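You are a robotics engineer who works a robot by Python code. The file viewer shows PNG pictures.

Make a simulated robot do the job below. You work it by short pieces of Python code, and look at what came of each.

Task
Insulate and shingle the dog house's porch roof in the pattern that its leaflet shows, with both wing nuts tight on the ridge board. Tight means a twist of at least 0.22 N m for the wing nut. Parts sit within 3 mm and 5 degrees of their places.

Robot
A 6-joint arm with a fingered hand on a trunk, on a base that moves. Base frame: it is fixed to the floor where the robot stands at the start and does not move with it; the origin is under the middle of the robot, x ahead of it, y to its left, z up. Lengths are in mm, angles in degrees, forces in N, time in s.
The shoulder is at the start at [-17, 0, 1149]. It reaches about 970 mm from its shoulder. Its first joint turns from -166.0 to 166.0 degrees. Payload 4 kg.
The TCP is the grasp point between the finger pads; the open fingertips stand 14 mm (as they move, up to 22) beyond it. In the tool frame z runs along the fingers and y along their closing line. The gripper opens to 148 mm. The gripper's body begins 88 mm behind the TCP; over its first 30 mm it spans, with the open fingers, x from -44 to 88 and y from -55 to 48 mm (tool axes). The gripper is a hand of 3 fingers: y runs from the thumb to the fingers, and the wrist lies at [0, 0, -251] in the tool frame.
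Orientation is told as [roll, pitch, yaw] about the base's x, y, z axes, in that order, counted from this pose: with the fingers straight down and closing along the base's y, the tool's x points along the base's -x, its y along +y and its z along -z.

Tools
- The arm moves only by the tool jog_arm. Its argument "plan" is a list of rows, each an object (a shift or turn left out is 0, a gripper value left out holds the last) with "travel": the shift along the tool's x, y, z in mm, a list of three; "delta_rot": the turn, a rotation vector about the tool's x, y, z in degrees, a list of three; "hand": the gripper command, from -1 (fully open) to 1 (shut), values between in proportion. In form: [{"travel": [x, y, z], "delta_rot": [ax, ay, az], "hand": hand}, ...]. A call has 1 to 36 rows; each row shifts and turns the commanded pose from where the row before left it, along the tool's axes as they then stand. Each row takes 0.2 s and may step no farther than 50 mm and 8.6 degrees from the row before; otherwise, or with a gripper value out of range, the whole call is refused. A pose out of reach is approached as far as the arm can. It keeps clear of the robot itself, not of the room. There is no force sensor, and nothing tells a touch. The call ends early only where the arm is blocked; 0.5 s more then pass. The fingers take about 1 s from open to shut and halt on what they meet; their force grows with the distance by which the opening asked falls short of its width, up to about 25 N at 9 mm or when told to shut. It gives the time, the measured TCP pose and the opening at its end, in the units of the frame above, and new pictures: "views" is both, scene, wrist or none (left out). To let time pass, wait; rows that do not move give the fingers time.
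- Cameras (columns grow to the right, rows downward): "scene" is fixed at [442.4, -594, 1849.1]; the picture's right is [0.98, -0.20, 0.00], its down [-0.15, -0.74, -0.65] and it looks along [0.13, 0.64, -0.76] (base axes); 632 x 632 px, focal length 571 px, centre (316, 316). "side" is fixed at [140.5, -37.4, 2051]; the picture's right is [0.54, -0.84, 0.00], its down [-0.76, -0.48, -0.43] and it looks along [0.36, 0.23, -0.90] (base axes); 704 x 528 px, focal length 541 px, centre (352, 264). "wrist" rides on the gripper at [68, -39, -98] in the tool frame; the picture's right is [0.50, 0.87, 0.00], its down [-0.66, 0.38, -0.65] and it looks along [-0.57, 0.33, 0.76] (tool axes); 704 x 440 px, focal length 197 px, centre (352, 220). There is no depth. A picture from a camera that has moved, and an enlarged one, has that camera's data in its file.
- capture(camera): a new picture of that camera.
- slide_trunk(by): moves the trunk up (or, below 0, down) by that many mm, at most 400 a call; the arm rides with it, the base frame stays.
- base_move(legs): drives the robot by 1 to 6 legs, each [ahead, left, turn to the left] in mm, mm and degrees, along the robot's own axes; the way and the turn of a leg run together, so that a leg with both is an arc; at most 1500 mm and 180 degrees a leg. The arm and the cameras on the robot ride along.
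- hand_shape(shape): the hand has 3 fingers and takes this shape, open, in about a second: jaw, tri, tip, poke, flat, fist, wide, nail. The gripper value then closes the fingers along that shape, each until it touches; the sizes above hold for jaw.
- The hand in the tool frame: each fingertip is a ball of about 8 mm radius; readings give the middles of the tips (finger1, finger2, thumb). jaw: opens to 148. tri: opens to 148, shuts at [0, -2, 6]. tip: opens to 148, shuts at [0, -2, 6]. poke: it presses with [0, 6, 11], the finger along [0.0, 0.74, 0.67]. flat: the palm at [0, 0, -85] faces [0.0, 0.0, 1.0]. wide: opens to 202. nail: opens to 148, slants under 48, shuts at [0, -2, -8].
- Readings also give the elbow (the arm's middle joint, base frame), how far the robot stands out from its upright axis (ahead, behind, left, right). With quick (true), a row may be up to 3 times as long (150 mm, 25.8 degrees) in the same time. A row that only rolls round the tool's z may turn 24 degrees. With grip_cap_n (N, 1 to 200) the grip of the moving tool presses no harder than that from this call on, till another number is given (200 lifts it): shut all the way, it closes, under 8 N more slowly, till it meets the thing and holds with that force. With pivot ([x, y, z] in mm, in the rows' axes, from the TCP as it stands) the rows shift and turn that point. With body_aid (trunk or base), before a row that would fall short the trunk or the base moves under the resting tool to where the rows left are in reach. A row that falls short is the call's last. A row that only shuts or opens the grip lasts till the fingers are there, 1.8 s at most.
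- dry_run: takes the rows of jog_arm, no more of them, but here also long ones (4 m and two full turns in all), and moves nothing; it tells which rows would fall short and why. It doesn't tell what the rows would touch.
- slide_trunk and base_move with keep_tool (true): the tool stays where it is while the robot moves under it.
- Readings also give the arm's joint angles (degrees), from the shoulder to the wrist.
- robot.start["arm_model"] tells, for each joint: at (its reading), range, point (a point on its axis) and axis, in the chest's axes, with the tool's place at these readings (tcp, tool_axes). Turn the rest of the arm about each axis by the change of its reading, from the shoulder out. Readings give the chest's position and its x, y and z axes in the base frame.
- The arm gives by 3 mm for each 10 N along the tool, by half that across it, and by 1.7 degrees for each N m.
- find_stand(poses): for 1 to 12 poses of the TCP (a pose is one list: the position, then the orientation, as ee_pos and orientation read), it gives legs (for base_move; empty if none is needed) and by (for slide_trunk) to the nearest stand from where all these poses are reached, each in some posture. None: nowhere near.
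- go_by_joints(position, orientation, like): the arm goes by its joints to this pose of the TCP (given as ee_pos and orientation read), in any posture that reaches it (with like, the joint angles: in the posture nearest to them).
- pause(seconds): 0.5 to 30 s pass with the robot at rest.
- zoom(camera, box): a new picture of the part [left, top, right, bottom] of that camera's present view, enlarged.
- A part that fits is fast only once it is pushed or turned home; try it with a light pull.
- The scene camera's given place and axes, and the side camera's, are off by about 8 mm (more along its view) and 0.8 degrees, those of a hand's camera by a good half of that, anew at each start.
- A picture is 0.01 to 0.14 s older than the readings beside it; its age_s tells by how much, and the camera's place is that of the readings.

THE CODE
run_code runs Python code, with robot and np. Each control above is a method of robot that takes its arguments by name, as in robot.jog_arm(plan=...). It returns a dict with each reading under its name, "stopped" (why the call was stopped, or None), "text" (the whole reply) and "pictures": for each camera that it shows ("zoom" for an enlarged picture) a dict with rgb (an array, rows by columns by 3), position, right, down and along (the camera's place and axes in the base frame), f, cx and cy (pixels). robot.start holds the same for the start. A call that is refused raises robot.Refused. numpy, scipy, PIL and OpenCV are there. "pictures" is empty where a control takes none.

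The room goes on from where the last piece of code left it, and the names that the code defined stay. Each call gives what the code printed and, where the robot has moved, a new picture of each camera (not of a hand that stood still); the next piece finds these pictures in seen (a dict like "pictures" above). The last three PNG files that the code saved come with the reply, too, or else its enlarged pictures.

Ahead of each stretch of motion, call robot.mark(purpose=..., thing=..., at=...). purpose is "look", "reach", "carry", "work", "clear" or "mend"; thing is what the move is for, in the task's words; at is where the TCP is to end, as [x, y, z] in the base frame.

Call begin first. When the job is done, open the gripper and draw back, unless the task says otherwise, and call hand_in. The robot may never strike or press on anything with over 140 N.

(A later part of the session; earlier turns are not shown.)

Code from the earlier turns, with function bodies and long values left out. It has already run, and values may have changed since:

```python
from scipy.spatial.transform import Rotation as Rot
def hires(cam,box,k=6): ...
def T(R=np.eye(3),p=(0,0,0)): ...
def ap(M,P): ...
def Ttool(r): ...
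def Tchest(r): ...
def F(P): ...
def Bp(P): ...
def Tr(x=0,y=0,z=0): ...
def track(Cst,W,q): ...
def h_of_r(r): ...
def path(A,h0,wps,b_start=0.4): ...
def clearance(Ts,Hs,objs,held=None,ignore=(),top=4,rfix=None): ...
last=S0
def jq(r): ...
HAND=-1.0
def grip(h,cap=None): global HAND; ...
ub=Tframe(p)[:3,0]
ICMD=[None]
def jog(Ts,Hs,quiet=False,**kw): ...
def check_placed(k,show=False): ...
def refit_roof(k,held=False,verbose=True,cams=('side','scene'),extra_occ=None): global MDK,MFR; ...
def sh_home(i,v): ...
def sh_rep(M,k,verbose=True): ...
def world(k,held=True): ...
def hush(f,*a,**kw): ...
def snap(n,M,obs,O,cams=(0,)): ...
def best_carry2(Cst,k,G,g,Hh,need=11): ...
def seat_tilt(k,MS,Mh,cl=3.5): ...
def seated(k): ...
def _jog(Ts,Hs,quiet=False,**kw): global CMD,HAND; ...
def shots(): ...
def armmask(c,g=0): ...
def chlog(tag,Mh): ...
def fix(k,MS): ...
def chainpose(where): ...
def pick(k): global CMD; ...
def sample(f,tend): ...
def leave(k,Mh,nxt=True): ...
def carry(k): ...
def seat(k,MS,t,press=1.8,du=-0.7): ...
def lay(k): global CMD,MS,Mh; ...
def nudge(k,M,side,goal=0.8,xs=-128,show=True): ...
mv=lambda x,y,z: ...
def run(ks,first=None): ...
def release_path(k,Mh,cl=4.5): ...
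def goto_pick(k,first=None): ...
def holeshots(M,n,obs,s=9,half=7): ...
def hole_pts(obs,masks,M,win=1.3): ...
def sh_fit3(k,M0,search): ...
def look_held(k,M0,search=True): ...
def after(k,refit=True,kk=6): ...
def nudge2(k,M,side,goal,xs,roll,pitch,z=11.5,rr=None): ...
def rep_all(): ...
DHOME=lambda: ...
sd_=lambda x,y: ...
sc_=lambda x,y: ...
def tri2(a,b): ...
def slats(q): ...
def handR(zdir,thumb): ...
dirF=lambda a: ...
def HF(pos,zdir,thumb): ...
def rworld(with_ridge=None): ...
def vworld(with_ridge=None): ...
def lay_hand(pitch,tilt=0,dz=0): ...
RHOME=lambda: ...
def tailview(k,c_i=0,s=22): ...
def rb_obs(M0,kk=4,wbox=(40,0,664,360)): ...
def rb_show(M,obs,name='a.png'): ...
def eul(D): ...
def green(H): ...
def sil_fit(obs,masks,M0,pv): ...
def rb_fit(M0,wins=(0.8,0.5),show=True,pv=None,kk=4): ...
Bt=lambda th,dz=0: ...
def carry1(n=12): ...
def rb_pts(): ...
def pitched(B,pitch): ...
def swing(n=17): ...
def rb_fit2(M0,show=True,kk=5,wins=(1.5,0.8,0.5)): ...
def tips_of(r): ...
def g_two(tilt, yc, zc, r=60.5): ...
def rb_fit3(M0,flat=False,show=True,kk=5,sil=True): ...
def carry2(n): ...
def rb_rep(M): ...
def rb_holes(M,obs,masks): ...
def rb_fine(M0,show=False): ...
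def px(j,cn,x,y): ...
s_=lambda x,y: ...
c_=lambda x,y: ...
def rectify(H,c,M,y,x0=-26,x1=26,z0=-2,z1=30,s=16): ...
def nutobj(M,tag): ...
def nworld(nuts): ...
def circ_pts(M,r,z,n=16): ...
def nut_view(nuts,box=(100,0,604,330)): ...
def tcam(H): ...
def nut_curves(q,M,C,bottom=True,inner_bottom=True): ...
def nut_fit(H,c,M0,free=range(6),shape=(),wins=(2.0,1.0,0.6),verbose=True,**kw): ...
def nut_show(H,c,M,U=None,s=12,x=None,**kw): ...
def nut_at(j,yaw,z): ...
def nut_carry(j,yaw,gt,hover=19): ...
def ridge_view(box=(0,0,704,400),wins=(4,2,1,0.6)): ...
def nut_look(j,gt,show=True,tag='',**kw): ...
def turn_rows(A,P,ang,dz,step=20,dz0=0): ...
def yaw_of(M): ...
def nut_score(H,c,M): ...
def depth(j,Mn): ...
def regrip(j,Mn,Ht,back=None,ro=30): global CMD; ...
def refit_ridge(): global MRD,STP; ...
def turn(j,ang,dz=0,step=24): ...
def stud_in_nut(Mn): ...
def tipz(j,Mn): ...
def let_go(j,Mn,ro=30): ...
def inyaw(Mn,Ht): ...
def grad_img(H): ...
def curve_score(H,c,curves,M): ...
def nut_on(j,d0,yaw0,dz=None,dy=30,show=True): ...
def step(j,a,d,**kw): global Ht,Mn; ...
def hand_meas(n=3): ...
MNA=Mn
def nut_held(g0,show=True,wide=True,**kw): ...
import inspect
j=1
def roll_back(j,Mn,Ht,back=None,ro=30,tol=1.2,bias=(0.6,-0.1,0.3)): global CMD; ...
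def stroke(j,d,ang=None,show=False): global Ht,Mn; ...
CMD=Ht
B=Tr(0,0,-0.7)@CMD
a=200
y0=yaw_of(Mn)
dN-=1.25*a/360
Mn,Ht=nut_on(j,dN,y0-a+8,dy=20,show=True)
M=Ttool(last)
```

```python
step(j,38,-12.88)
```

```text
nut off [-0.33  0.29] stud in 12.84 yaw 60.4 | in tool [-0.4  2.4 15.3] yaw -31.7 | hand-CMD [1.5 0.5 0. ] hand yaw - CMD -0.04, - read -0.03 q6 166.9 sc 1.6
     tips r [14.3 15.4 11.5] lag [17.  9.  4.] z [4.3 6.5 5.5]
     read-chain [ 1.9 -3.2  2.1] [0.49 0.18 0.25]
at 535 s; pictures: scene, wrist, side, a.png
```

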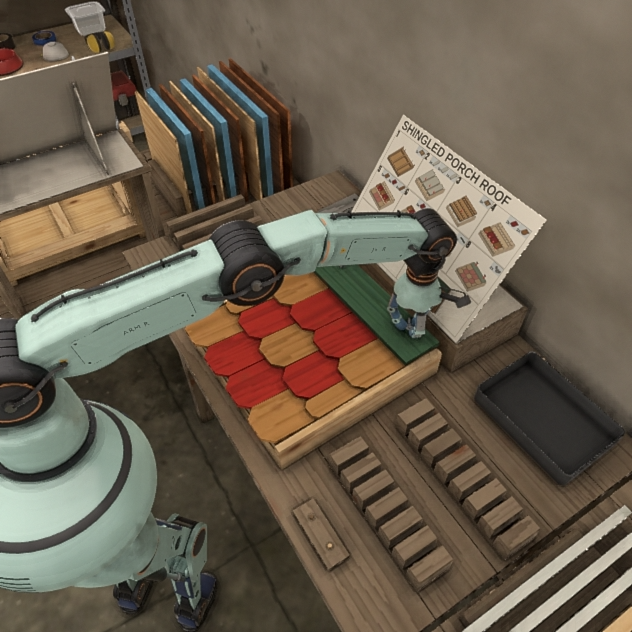

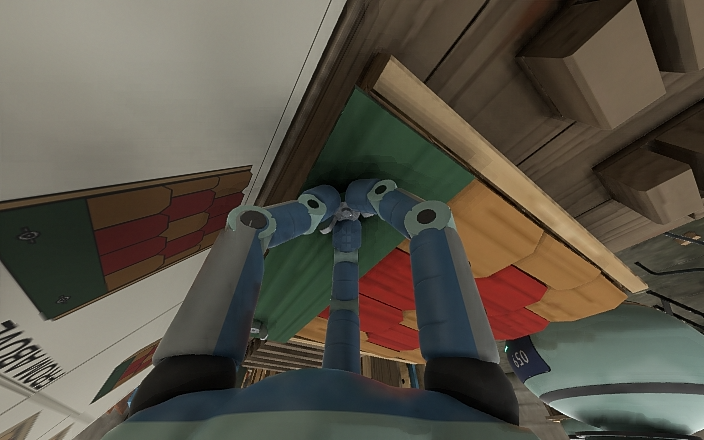

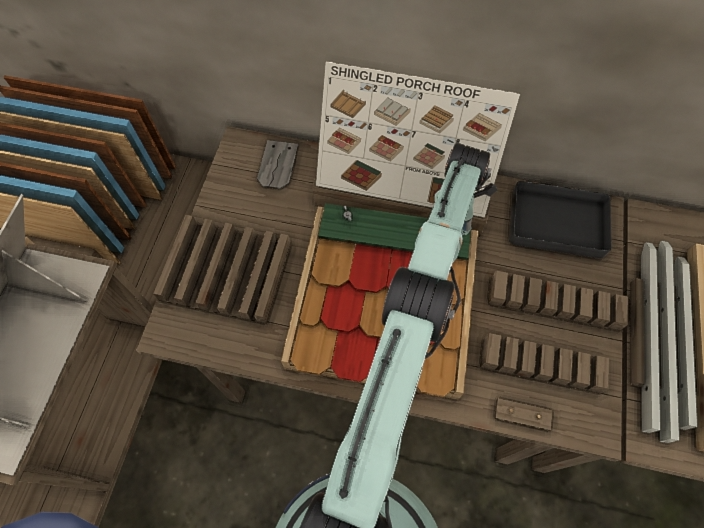

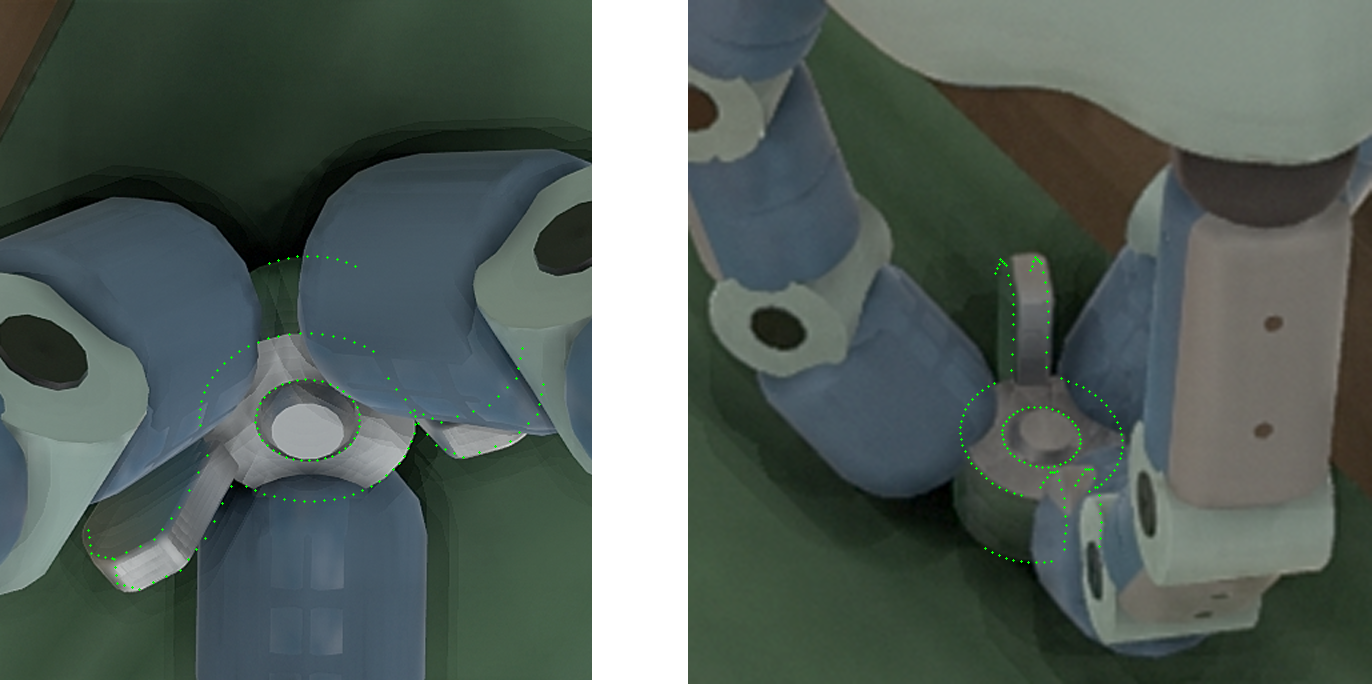

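```python
HL=hand_meas(4);RL=Ttool(last);qL=jq(last);yL=yaw_of(Mn)
hush(grip,h_of_r(30))
HU=hand_meas(4);RU=Ttool(last);qU=jq(last)
def mean_T(Hs):
    R_=Rot.from_matrix(np.array([h[:3,:3] for h in Hs])).mean().as_matrix();return T(R_,np.mean([h[:3,3] for h in Hs],0))
A_,B_=mean_T(HL),mean_T(HU)
print('view: loaded-unloaded',(F(A_[:3,3])-F(B_[:3,3])).round(2),np.degrees(Rot.from_matrix(A_[:3,:3]@B_[:3,:3].T).as_rotvec()).round(2))
print('read: loaded-unloaded',(F(RL[:3,3])-F(RU[:3,3])).round(2),np.degrees(Rot.from_matrix(RL[:3,:3]@RU[:3,:3].T).as_rotvec()).round(2),(qL-qU).round(2))
Mn,Ht=nut_on(j,-12.88,yL,dy=12,show=True)
```

```text
view: loaded-unloaded [ 1.63 -0.61 -1.01] [ 0.12 -0.17  0.  ]
read: loaded-unloaded [ 2.43 -1.98 -1.3 ] [ 0.17 -0.14  0.1 ] [ 0.1  0.1 -0.1  0.1 -0.3 -0.1]
  nut off [-0.35  0.33] stud in 12.77 yaw 58.8 | in tool [ 0.2  0.8 16.3] yaw -33.3 | hand-CMD [-0.1  1.1  1. ] hand yaw - CMD -0.04, - read 0.07 q6 167.0 sc 1.9
     tips r [31.  30.  30.8] lag [-0. -0.  1.] z [6.3 5.9 6. ]
at 537 s; pictures: scene, wrist, side, a.png
```

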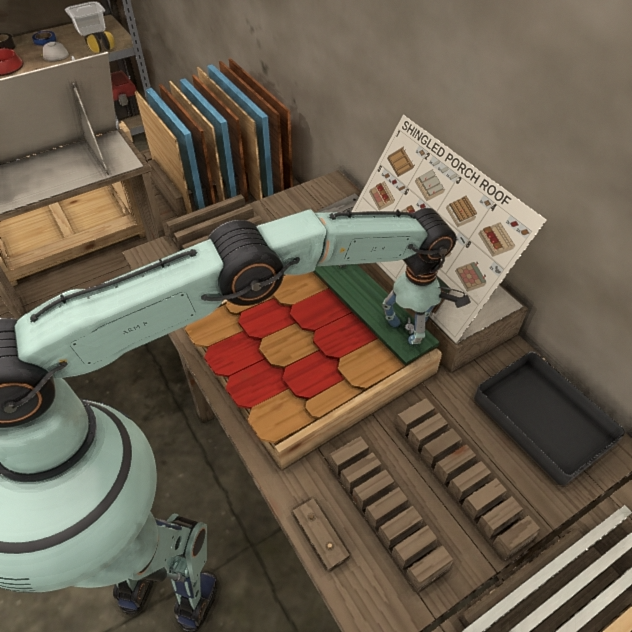

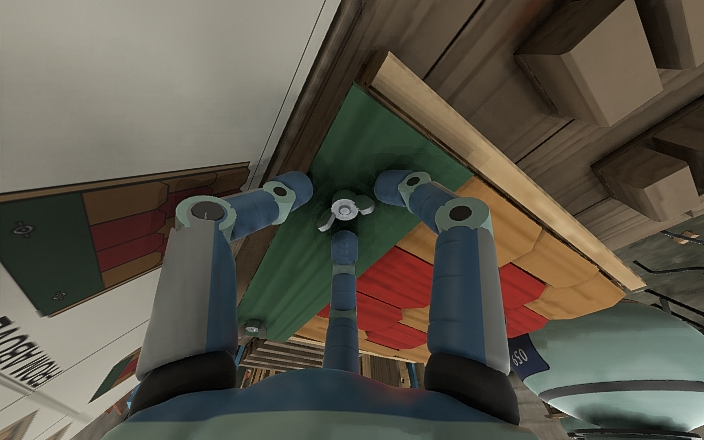

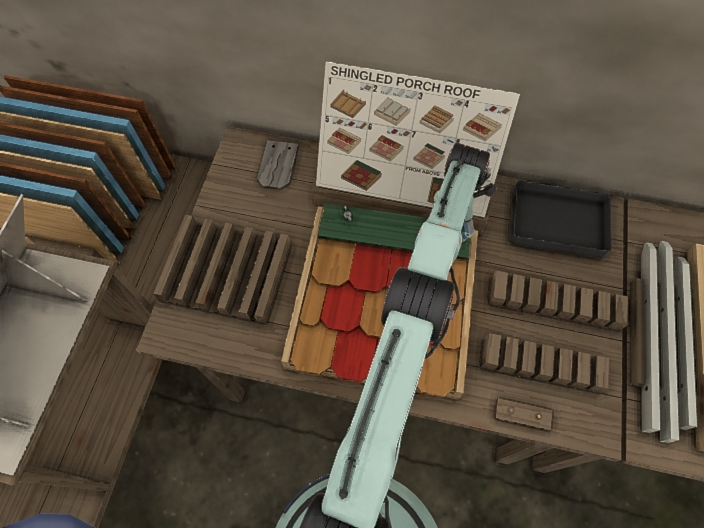

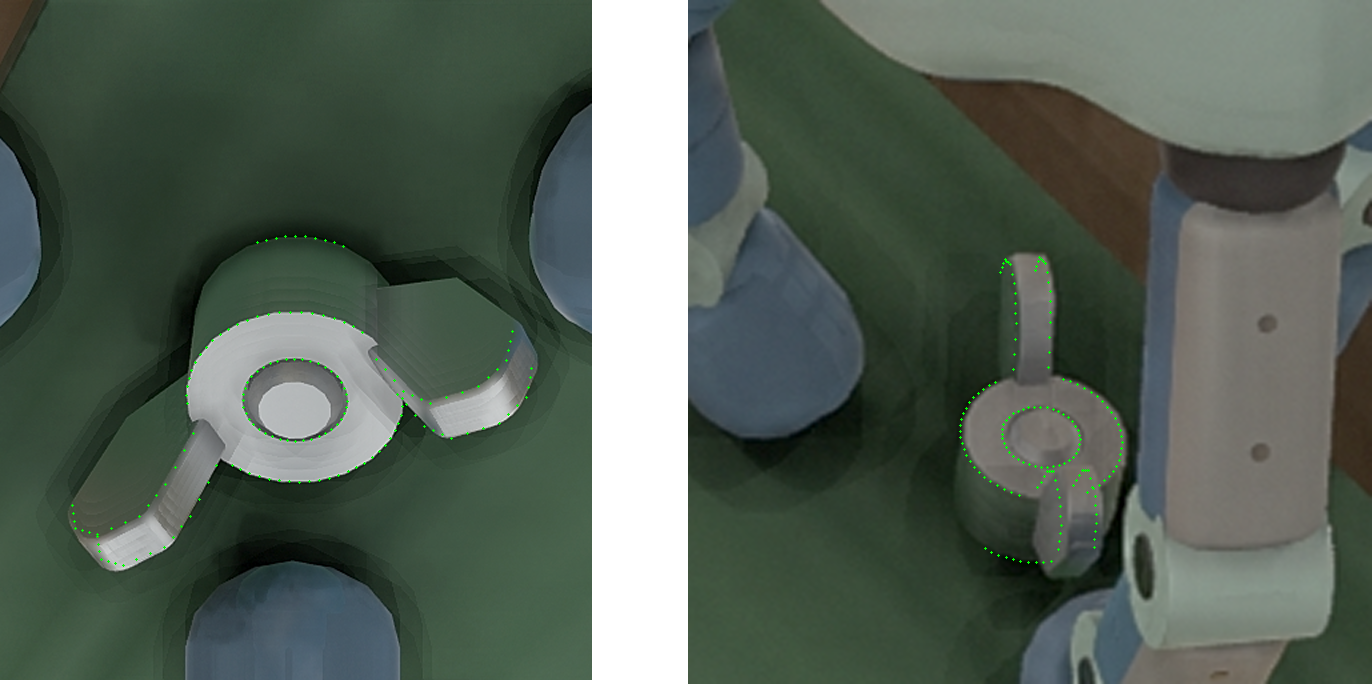

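```python
ZB=71.6
Mn,Ht=roll_back(j,Mn,Ht,back=80,bias=(0.0,0.0,0.0),tol=1.1)
Mn,Ht=nut_on(j,-12.82,yaw_of(Mn),dy=4,show=True);print('tips z',F(Ht[:3,3])[2]-6)
M=Ttool(last);print('     read-chain',(F(M[:3,3])-F(ICMD[0][:3,3])).round(1),np.degrees(Rot.from_matrix(M[:3,:3]@ICMD[0][:3,:3].T).as_rotvec()).round(2))
```

```text
nut off [-0.43  0.52] stud in 12.90 yaw 60.2 | in tool [-0.9  0.  15.9] yaw -118.5 | hand-CMD [0.4 0.6 0.6] hand yaw - CMD -0.12, - read 0.23 q6 80.5 sc 1.6
     tips r [30.1 30.  30.8] lag [-1. -0.  1.] z [6.  5.9 6. ]
     hand - aim [0.8 0.1 0.6] rolled 87
  nut off [-0.41  0.54] stud in 12.88 yaw 60.2 | in tool [-0.9  0.  15.8] yaw -118.5 | hand-CMD [-0.4  0.5 -0. ] hand yaw - CMD 0.00, - read 0.23 q6 80.5 sc 1.4
     tips r [30.1 30.  30.8] lag [-1. -0.  1.] z [6.  5.9 6. ]
tips z 81.42504750156331
     read-chain [-0.5 -2.8  3.5] [ 0.17  0.26 -0.13]
at 538 s; pictures: scene, wrist, side, a.png
```

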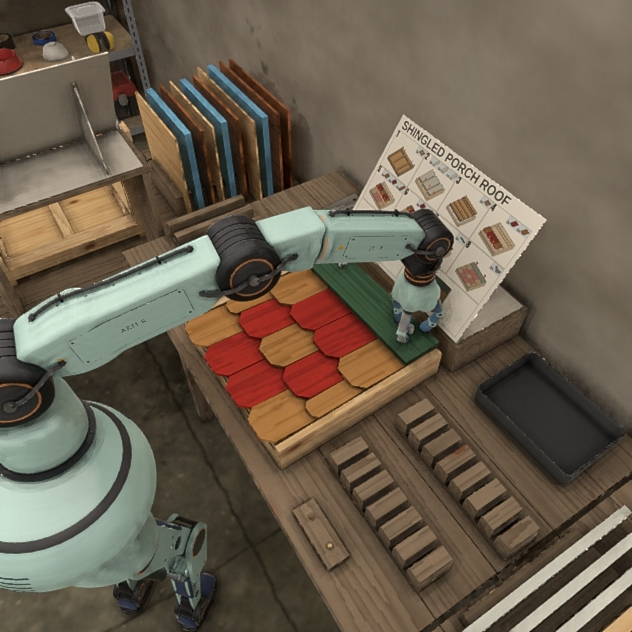

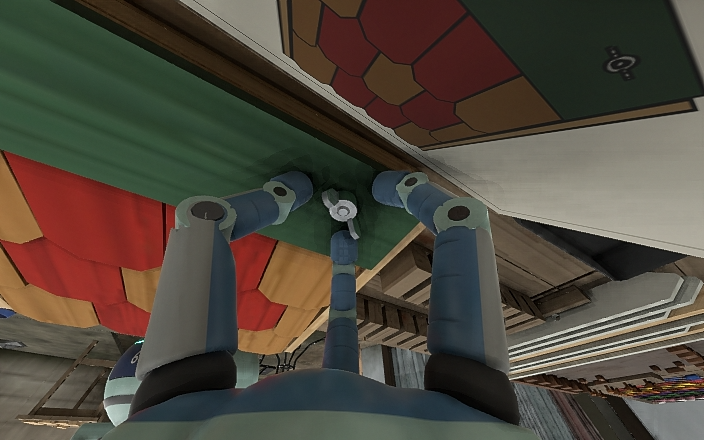

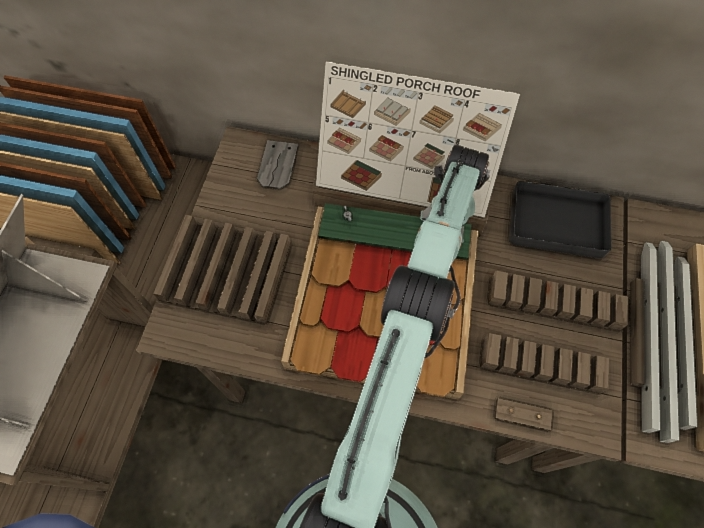

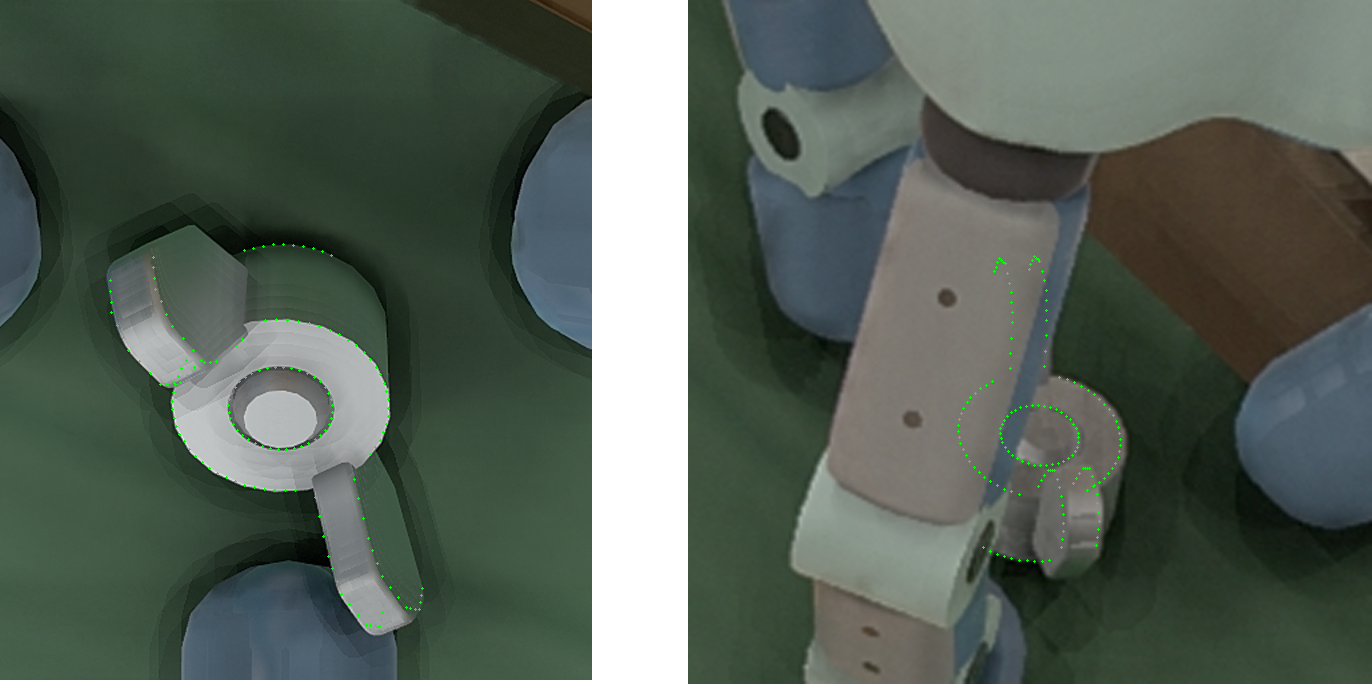

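```python
CMD=Ht
assert jog([Tr(0,0,-0.9)@CMD],[h_of_r(24)],quiet=True)
hush(grip,1,13);print('   grip',last['width'],last['fingertips'])
step(j,30,-12.88)
```

```text
grip 15.6 [[14.8, 8.5, 7.5], [-16.0, 8.7, 6.9], [0.3, -16.9, 6.5]]
  nut off [-0.4  -0.05] stud in 12.90 yaw 42.6 | in tool [ 2.8 -0.7 14.7] yaw -106.4 | hand-CMD [-3.9  1.2 -0.3] hand yaw - CMD 0.28, - read 0.01 q6 110.3 sc 1.8
     tips r [15.2 12.2 13.6] lag [-1. 18.  0.] z [5.6 5.4 6.1]
     read-chain [-2.2 -1.   3.6] [0.28 0.27 0.37]
at 541 s; pictures: scene, wrist, side, a.png
```

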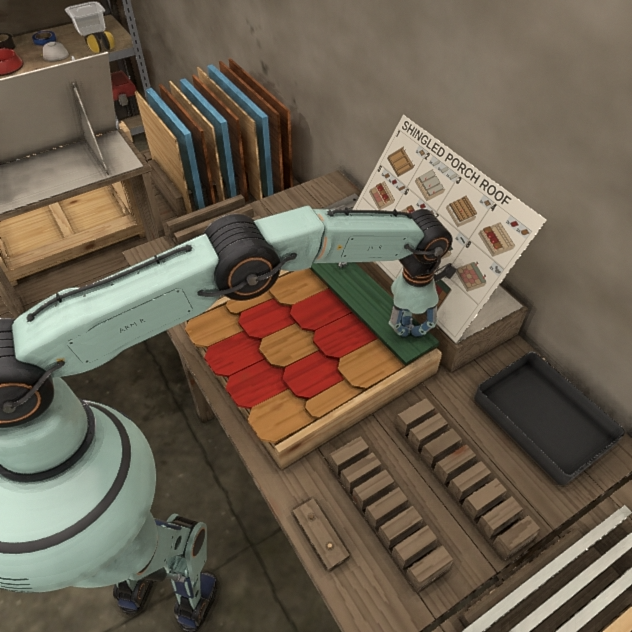

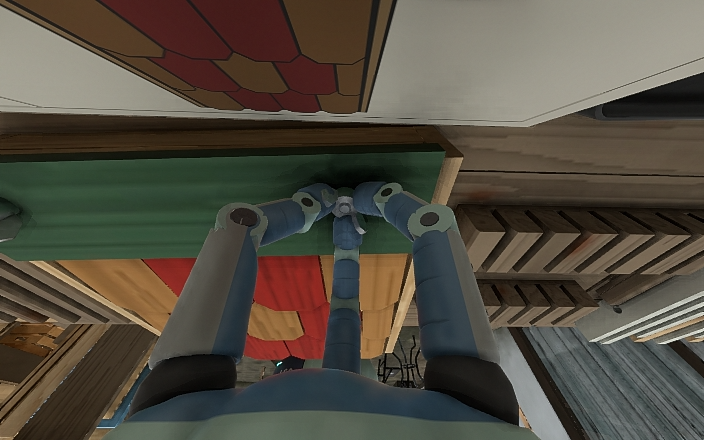

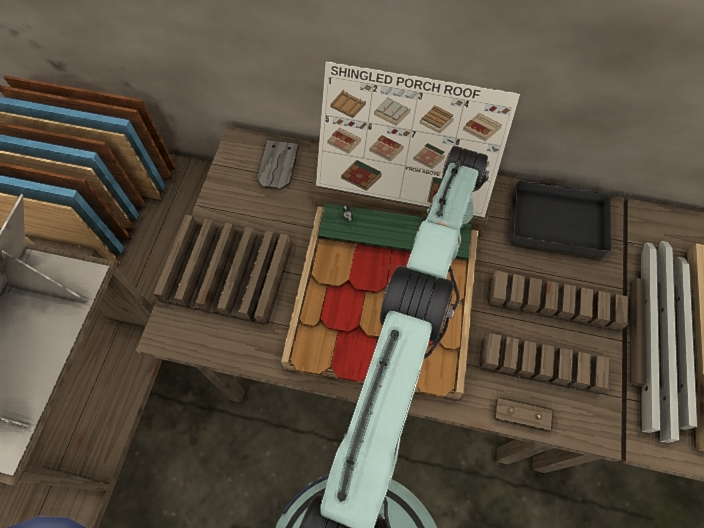

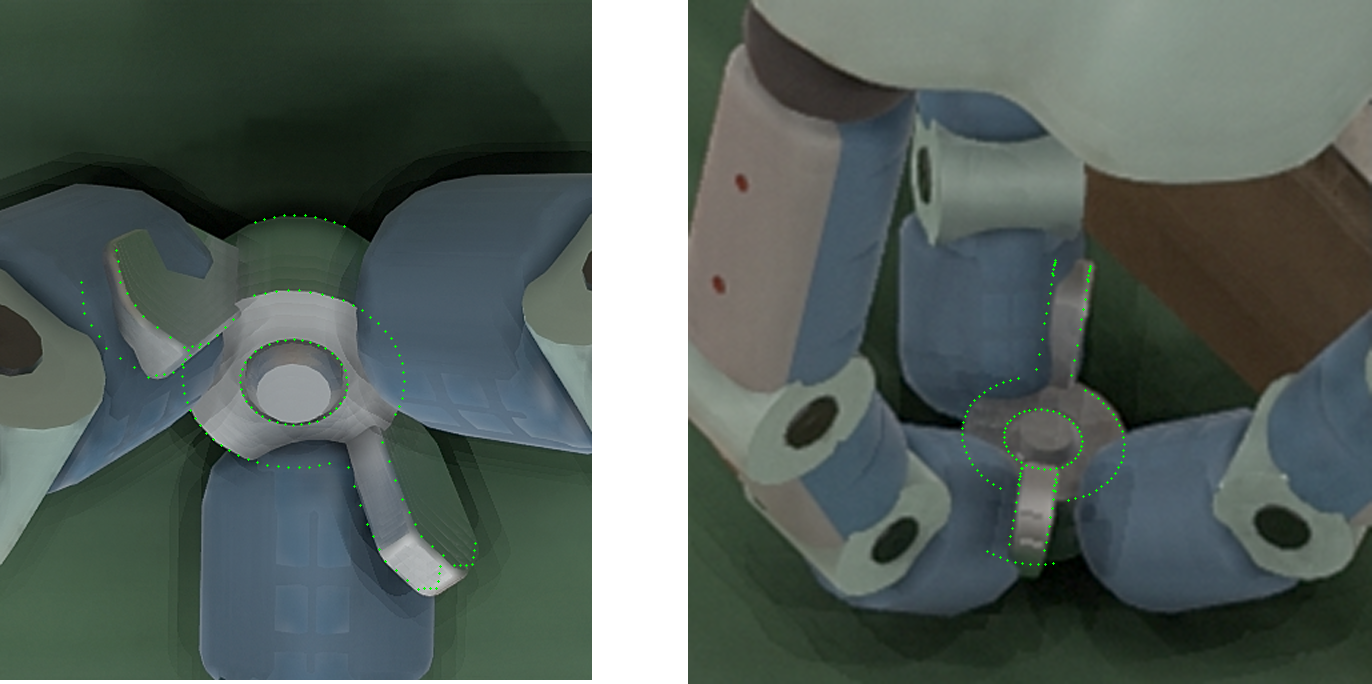

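```python
step(j,22,-12.93)
```

```text
nut off [-0.24 -0.07] stud in 12.93 yaw 28.6 | in tool [ 4.4 -1.  14.5] yaw -98.7 | hand-CMD [-4.2  3.4 -0.5] hand yaw - CMD 0.60, - read -0.07 q6 132.0 sc 1.8
     tips r [15.9 11.1 13.6] lag [ 6. 19.  0.] z [5.8 4.9 6.1]
     read-chain [-3.4 -0.1  2.9] [0.54 0.36 0.77]
at 542 s; pictures: scene, wrist, side, a.png
```

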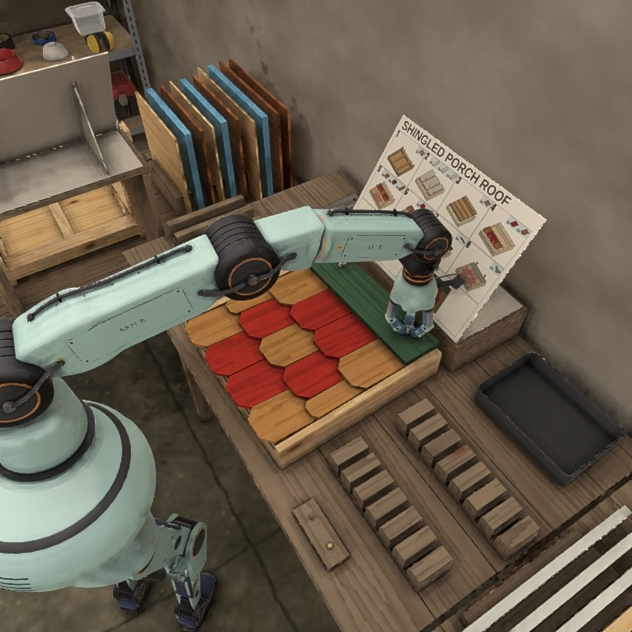

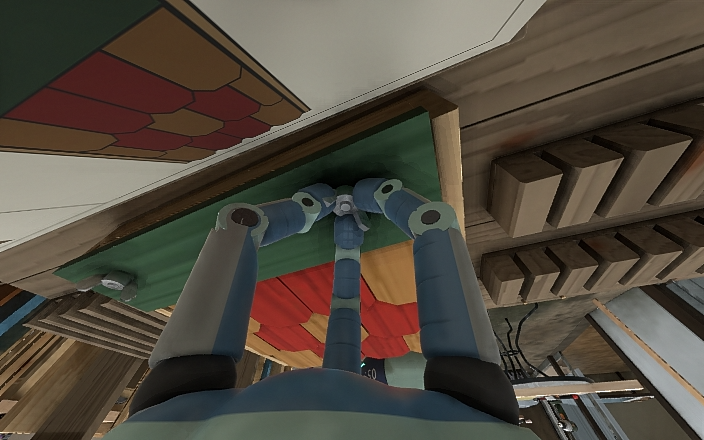

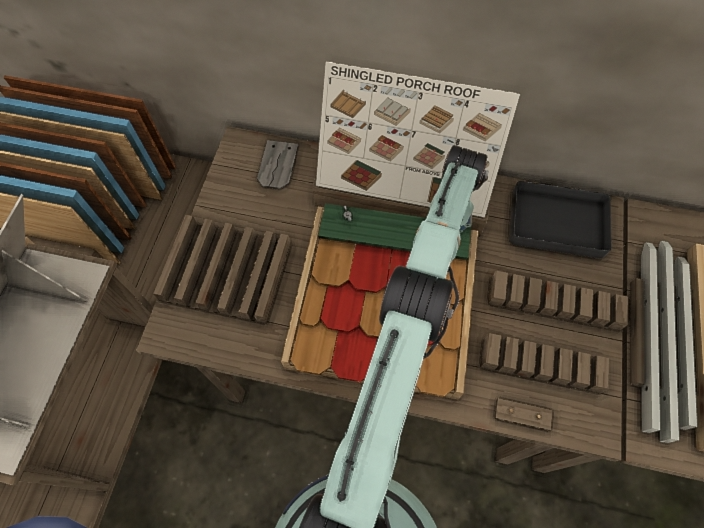

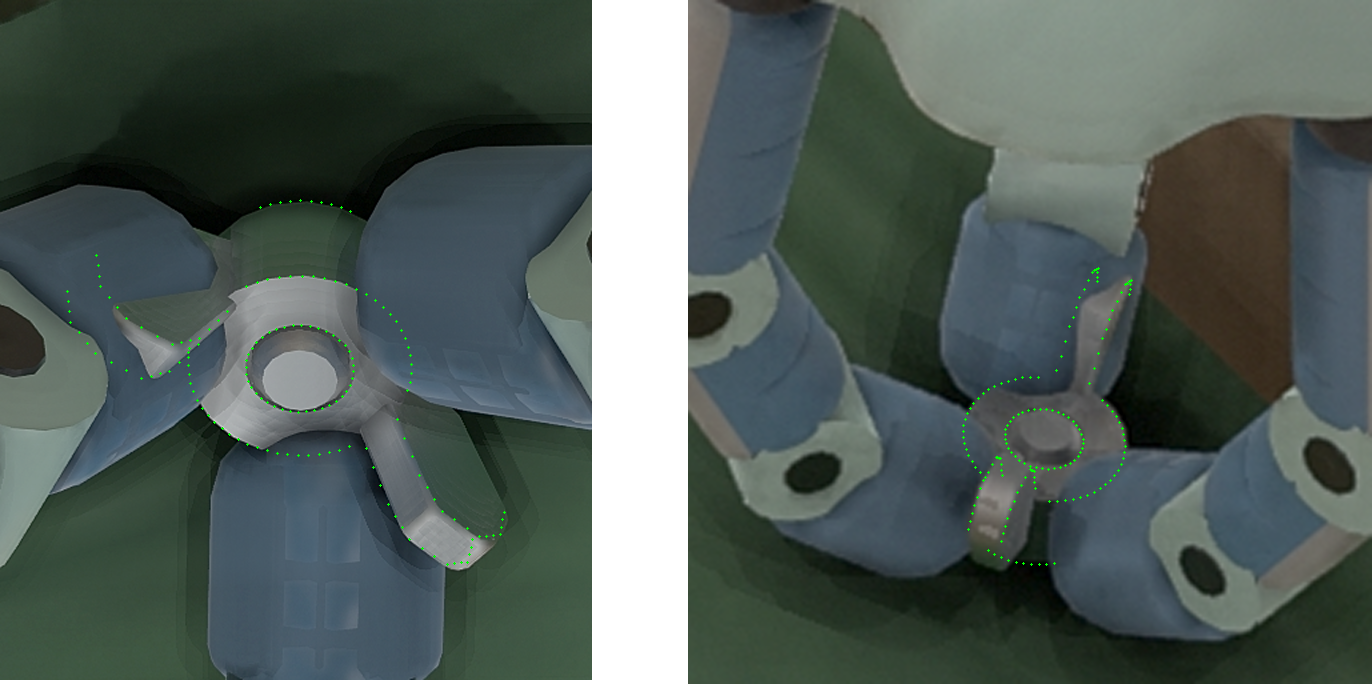

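```python
step(j,14,-12.96)
HL=hand_meas(4);RL=Ttool(last);qL=jq(last);yL=yaw_of(Mn)
```

```text
nut off [-0.26 -0.01] stud in 12.94 yaw 20.8 | in tool [ 5.7 -0.3 14.7] yaw -92.8 | hand-CMD [-3.1  5.9 -0.3] hand yaw - CMD 0.89, - read 0.22 q6 146.1 sc 1.8
     tips r [18.   8.2 12.7] lag [ 6. 12.  0.] z [6.6 4.2 6.2]
     read-chain [-1.1  3.2  4.4] [0.04 0.28 0.77]
at 543 s; pictures: scene, wrist, side, a.png
```

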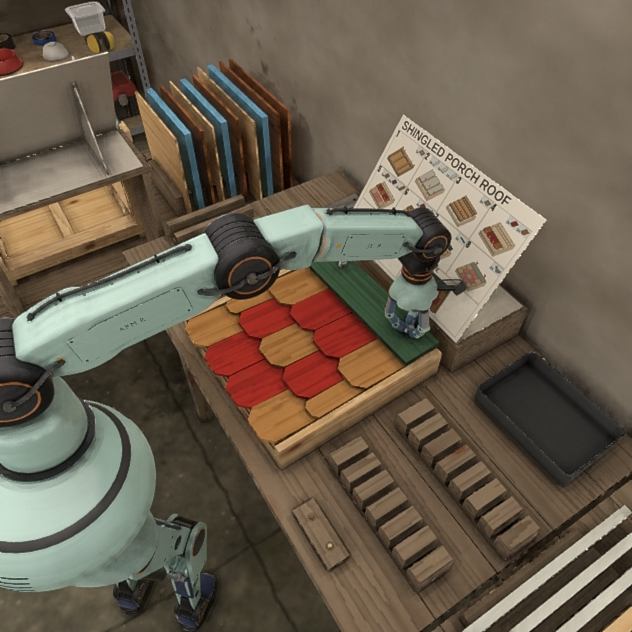

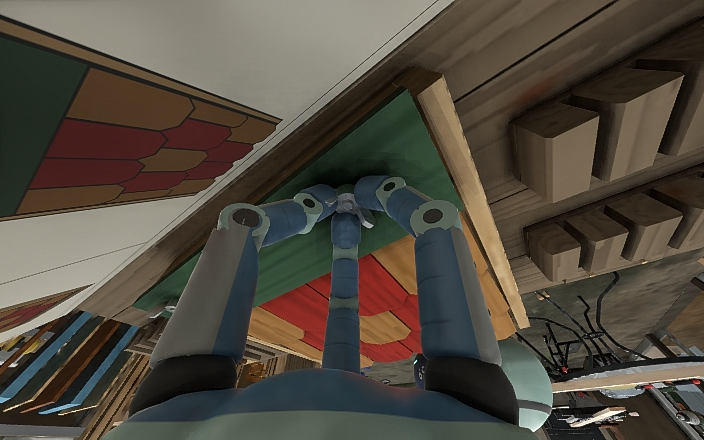

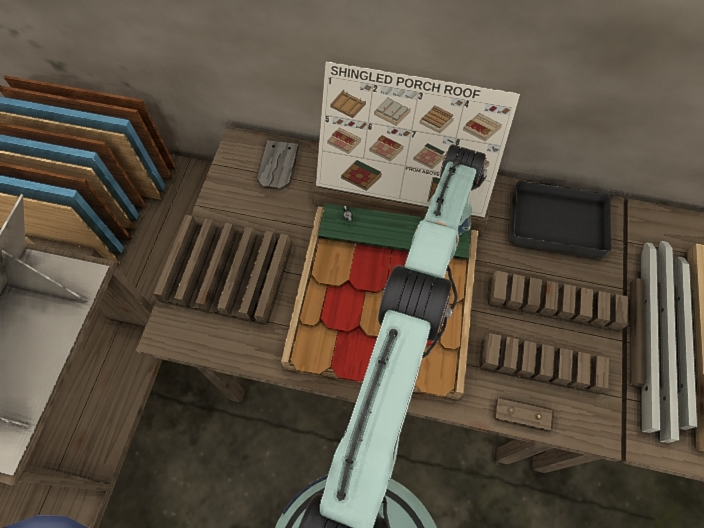

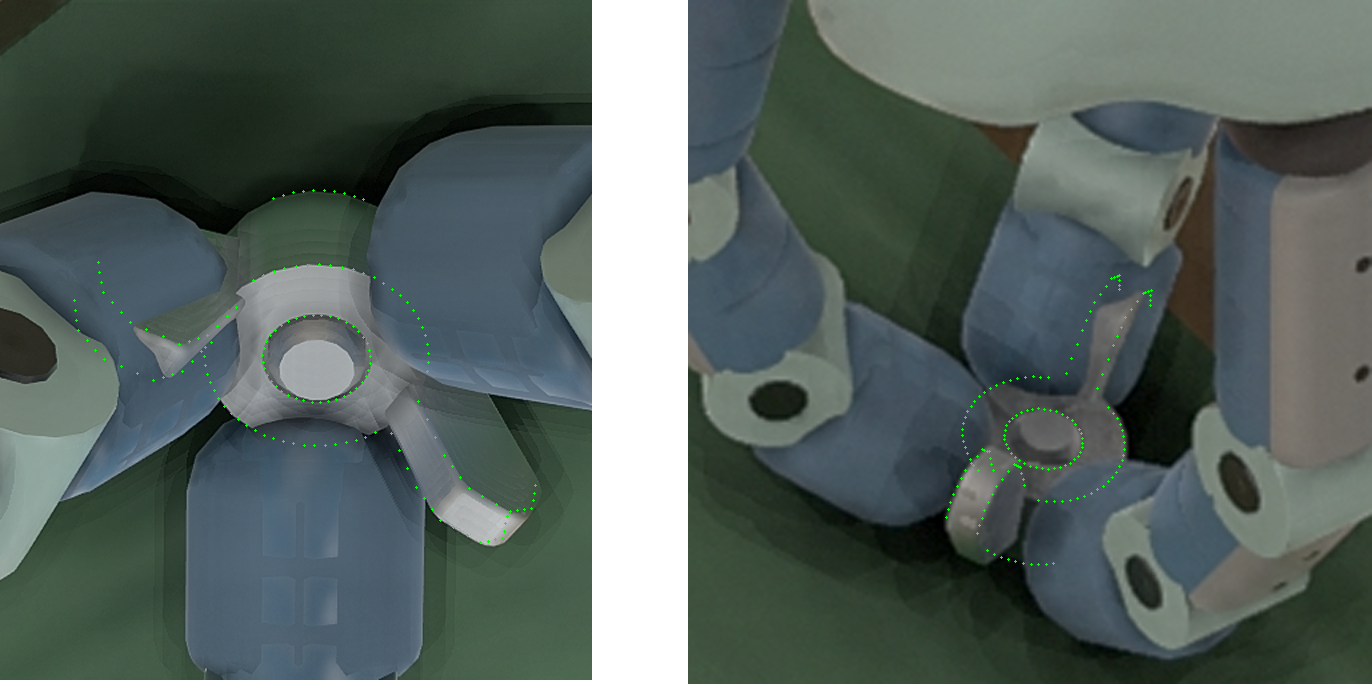

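```python
robot.mark(purpose='clear',thing='wing nut',at=[round(float(x)) for x in CMD[:3,3]])
hush(grip,h_of_r(31))
HU=hand_meas(4);RU=Ttool(last);qU=jq(last)
A_,B_=mean_T(HL),mean_T(HU)
print('view: loaded-unloaded',(F(A_[:3,3])-F(B_[:3,3])).round(2),np.degrees(Rot.from_matrix(A_[:3,:3]@B_[:3,:3].T).as_rotvec()).round(2))
print('read: loaded-unloaded',(F(RL[:3,3])-F(RU[:3,3])).round(2),np.degrees(Rot.from_matrix(RL[:3,:3]@RU[:3,:3].T).as_rotvec()).round(2),(qL-qU).round(2))
Mn,Ht=nut_on(j,-12.95,yL,dy=12,show=True)
```

```text
view: loaded-unloaded [-2.05  6.68  0.45] [-0.14  0.09  1.01]
read: loaded-unloaded [-2.13  5.85  1.1 ] [-0.28  0.14  0.9 ] [-0.4 -0.6  1.1  0.  -0.4 -0.6]
  nut off [-0.27 -0.01] stud in 12.88 yaw 22.1 | in tool [-1.2 -1.  14.3] yaw -90.4 | hand-CMD [-1.1 -0.8 -0.7] hand yaw - CMD -0.12, - read 0.11 q6 146.7 sc 1.8
     tips r [31.9 32.2 31.5] lag [ 0. -1. -0.] z [6.5 6.  5. ]
at 544 s; pictures: scene, wrist, side, a.png
```

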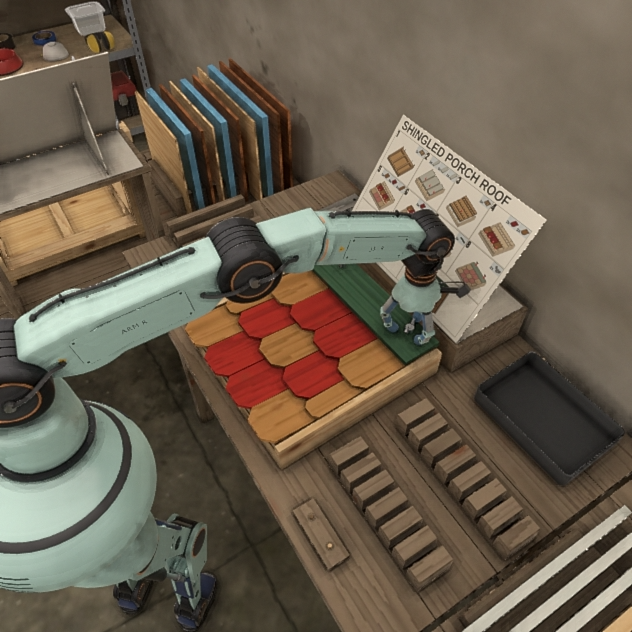

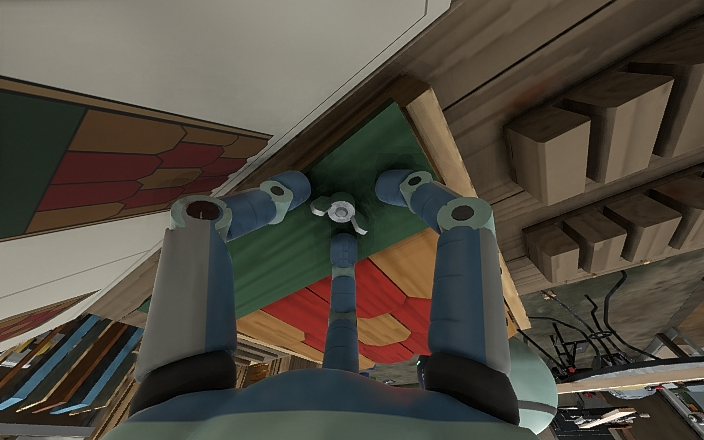

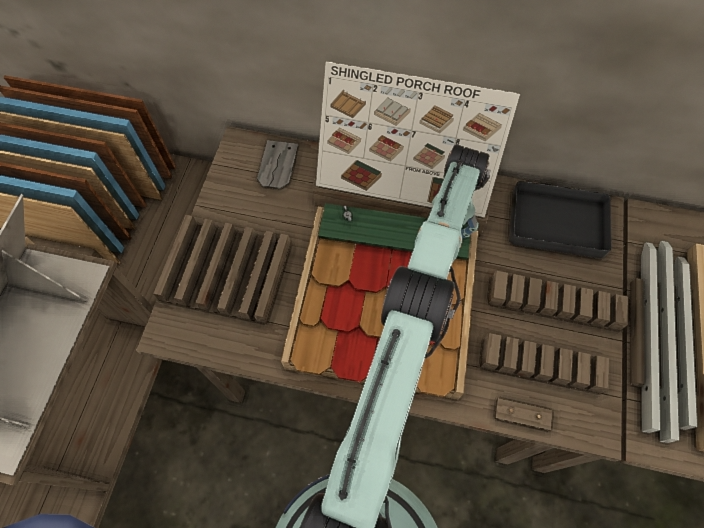

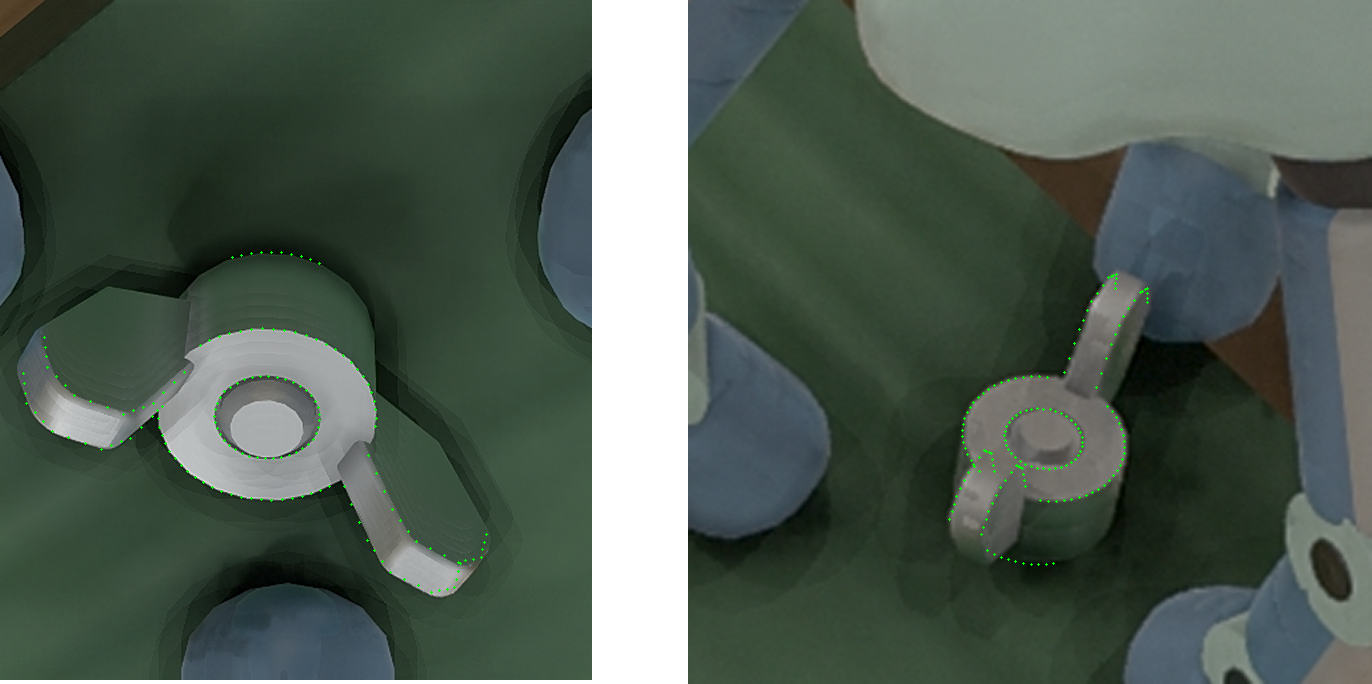

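```python
MNB=Mn.copy();CMD=Ht
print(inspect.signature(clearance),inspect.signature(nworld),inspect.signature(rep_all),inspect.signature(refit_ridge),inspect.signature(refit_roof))
W1=Tr(0,0,32)@Tr(*(-2*ub))@CMD
W2=CMD.copy();W2[:3,3]=Bp(np.array([300,-130,250.]))if len(inspect.signature(Bp).parameters)==1 else Bp(300,-130,250.)
wps=[dict(T=W1,v=70,b=0.35),dict(T=W2,v=180,b=0.5,h=-1)]
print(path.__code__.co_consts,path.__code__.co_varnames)
```

```text
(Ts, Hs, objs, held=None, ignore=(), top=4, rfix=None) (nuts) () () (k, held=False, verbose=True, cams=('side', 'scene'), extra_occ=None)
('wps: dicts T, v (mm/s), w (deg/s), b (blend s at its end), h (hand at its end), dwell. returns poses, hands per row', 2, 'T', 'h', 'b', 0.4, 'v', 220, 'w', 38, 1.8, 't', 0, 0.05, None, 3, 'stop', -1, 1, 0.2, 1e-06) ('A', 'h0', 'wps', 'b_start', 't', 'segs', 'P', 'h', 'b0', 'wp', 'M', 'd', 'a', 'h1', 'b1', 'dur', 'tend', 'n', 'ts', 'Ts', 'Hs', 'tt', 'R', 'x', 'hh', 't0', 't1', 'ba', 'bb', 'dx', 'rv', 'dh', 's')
at 544 s; pictures: none, as the robot has not moved
```

```python
hopen=h_of_r(40)
wps=[dict(T=W1,v=70,b=0.35),dict(T=W2,v=180,b=0.5,h=-1)]
Ts,Hs=path(CMD,HAND,wps,0.3)
print([ (F(t[:3,3]).round(0).tolist(),round(h,2)) for t,h in zip(Ts,Hs)])
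Q=track(Tchest(last),Ts,jq(last));print(Q[-1].round(1))
# finger clearance from the leaflet plane: outermost tip u vs leaflet front
for t,h in zip(Ts,Hs):
    r=(74*(1-h)+16)/2;tips=np.array([[r*np.cos(a),r*np.sin(a),6] for a in np.radians([30,150,270])]);P=np.array([F(ap(t,x)) for x in tips]);i=P[:,0].argmax()
    print(round(r),P[i].round(0),end=' | ')
try: print(clearance(Ts,Hs,nworld({'a':MNA,'b':MNB})))
except Exception as e: print('err',e)
```

```text
[([375.0, -122.0, 90.0], 0.38), ([375.0, -122.0, 102.0], 0.38), ([372.0, -122.0, 117.0], 0.34), ([361.0, -123.0, 141.0], 0.14), ([344.0, -125.0, 171.0], -0.17), ([328.0, -127.0, 200.0], -0.48), ([312.0, -129.0, 228.0], -0.77), ([303.0, -130.0, 244.0], -0.94), ([300.0, -130.0, 250.0], -1.0)]
[ 54.   43.5  62.7   3.   71.7 143.8]
31 [ 404. -110.   84.] | 31 [ 403. -110.   96.] | 33 [ 402. -109.  111.] | 40 [ 398. -108.  135.] | 51 [ 392. -105.  164.] | 63 [ 386. -103.  194.] | 73 [ 380. -100.  221.] | 80 [377. -99. 238.] | 82 [376. -99. 244.] | [(('hand', 'bw1'), (1.7, 1, 12)), (('hand', 'ridge'), (2.9, 0, 12)), (('hand', 'bhub'), (11.2, 1, 12)), (('hand', 'leaf'), (11.4, 0, 14))]
at 544 s; pictures: none, as the robot has not moved
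```

```python
W1=Tr(0,0,34)@CMD
wps=[dict(T=W1,v=70,b=0.3),dict(T=W2,v=180,b=0.5,h=-1)]
Ts,Hs=path(CMD,HAND,wps,0.4);Hs=[min(h,h_of_r(34)) for h in Hs]
print(clearance(Ts,Hs,nworld({'a':MNA,'b':MNB})))
robot.mark(purpose='clear',thing='wing nut',at=[round(float(x)) for x in Ts[-1][:3,3]])
ok=jog(Ts,Hs);print(ok)
```

```text
[(('hand', 'ridge'), (2.1, 0, 12)), (('hand', 'bw1'), (5.0, 1, 12)), (('hand', 'leaf'), (9.2, 0, 14)), (('hand', 'bhub'), (15.2, 1, 12))]
t 546.5 stopped None | pos [725.5, 75.1, 1079.0] [0.2, 0.2, 134.9] F [ 301.22 -127.61  250.61] | w 147.6 tips [[71.5, 40.3, 6.6], [-71.5, 40.2, 6.3], [-0.4, -81.9, 6.6]] | q [ 54.   43.5  62.6   3.1  71.7 144. ]
   err(tool) [-1.74 -2.05  2.37] [0.13 0.1  0.11]
   chain err (base) [ 0.81 -1.8   2.32] [ 0.25  0.06 -0.13]
True
at 547 s; pictures: scene, wrist, side
```

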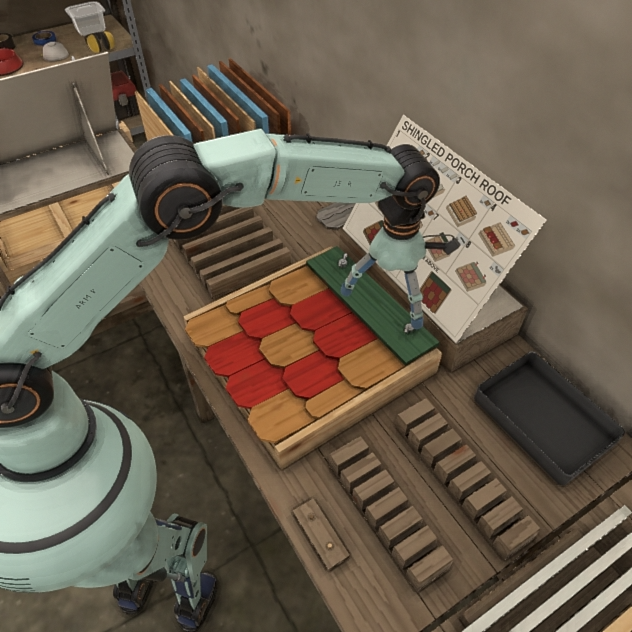

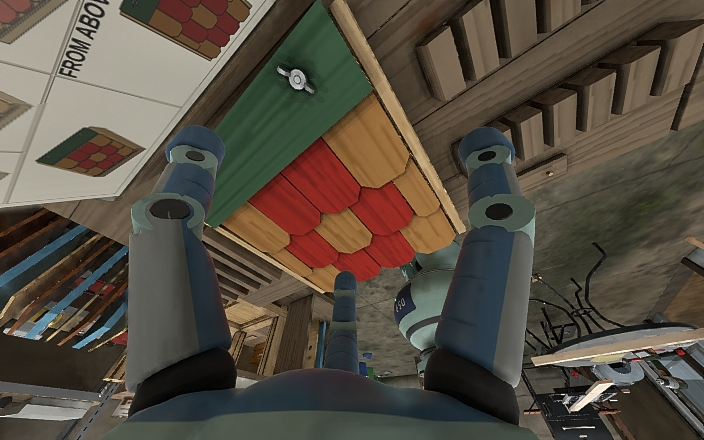

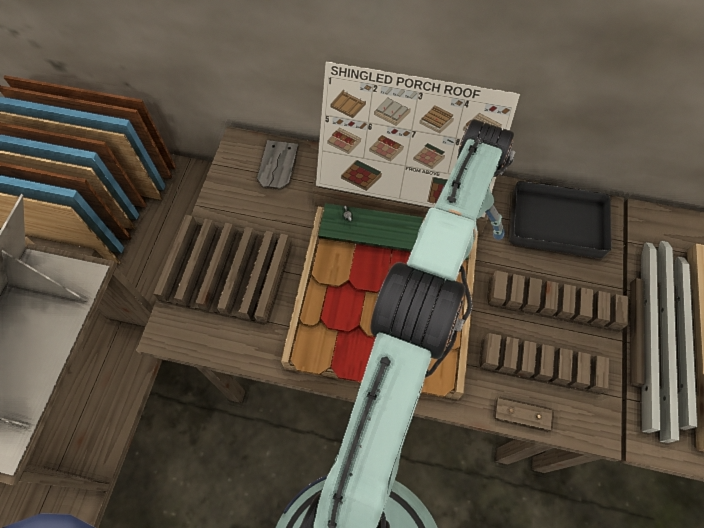

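```python
H=hires('scene',(175,235,450,480),k=5)
print({k:(np.shape(v) if hasattr(v,'shape') else v) for k,v in H.items()})
```

```text
{'img': (1225, 1375, 3), 'k': 5, 'x0': 175, 'y0': 235, 'cam': 'scene', 'pic': {'position': array([ 442.4, -594. , 1849.1]), 'right': array([ 0.98, -0.2 ,  0.  ]), 'down': array([-0.15, -0.74, -0.65]), 'along': array([ 0.13,  0.64, -0.76]), 'f': 2854.7, 'cx': -38.0, 'cy': -188.0, 'age_s': 0.112}}
at 547 s; pictures: 3978_zoom.png, 3979_zoom.png, 3980_zoom.png
```

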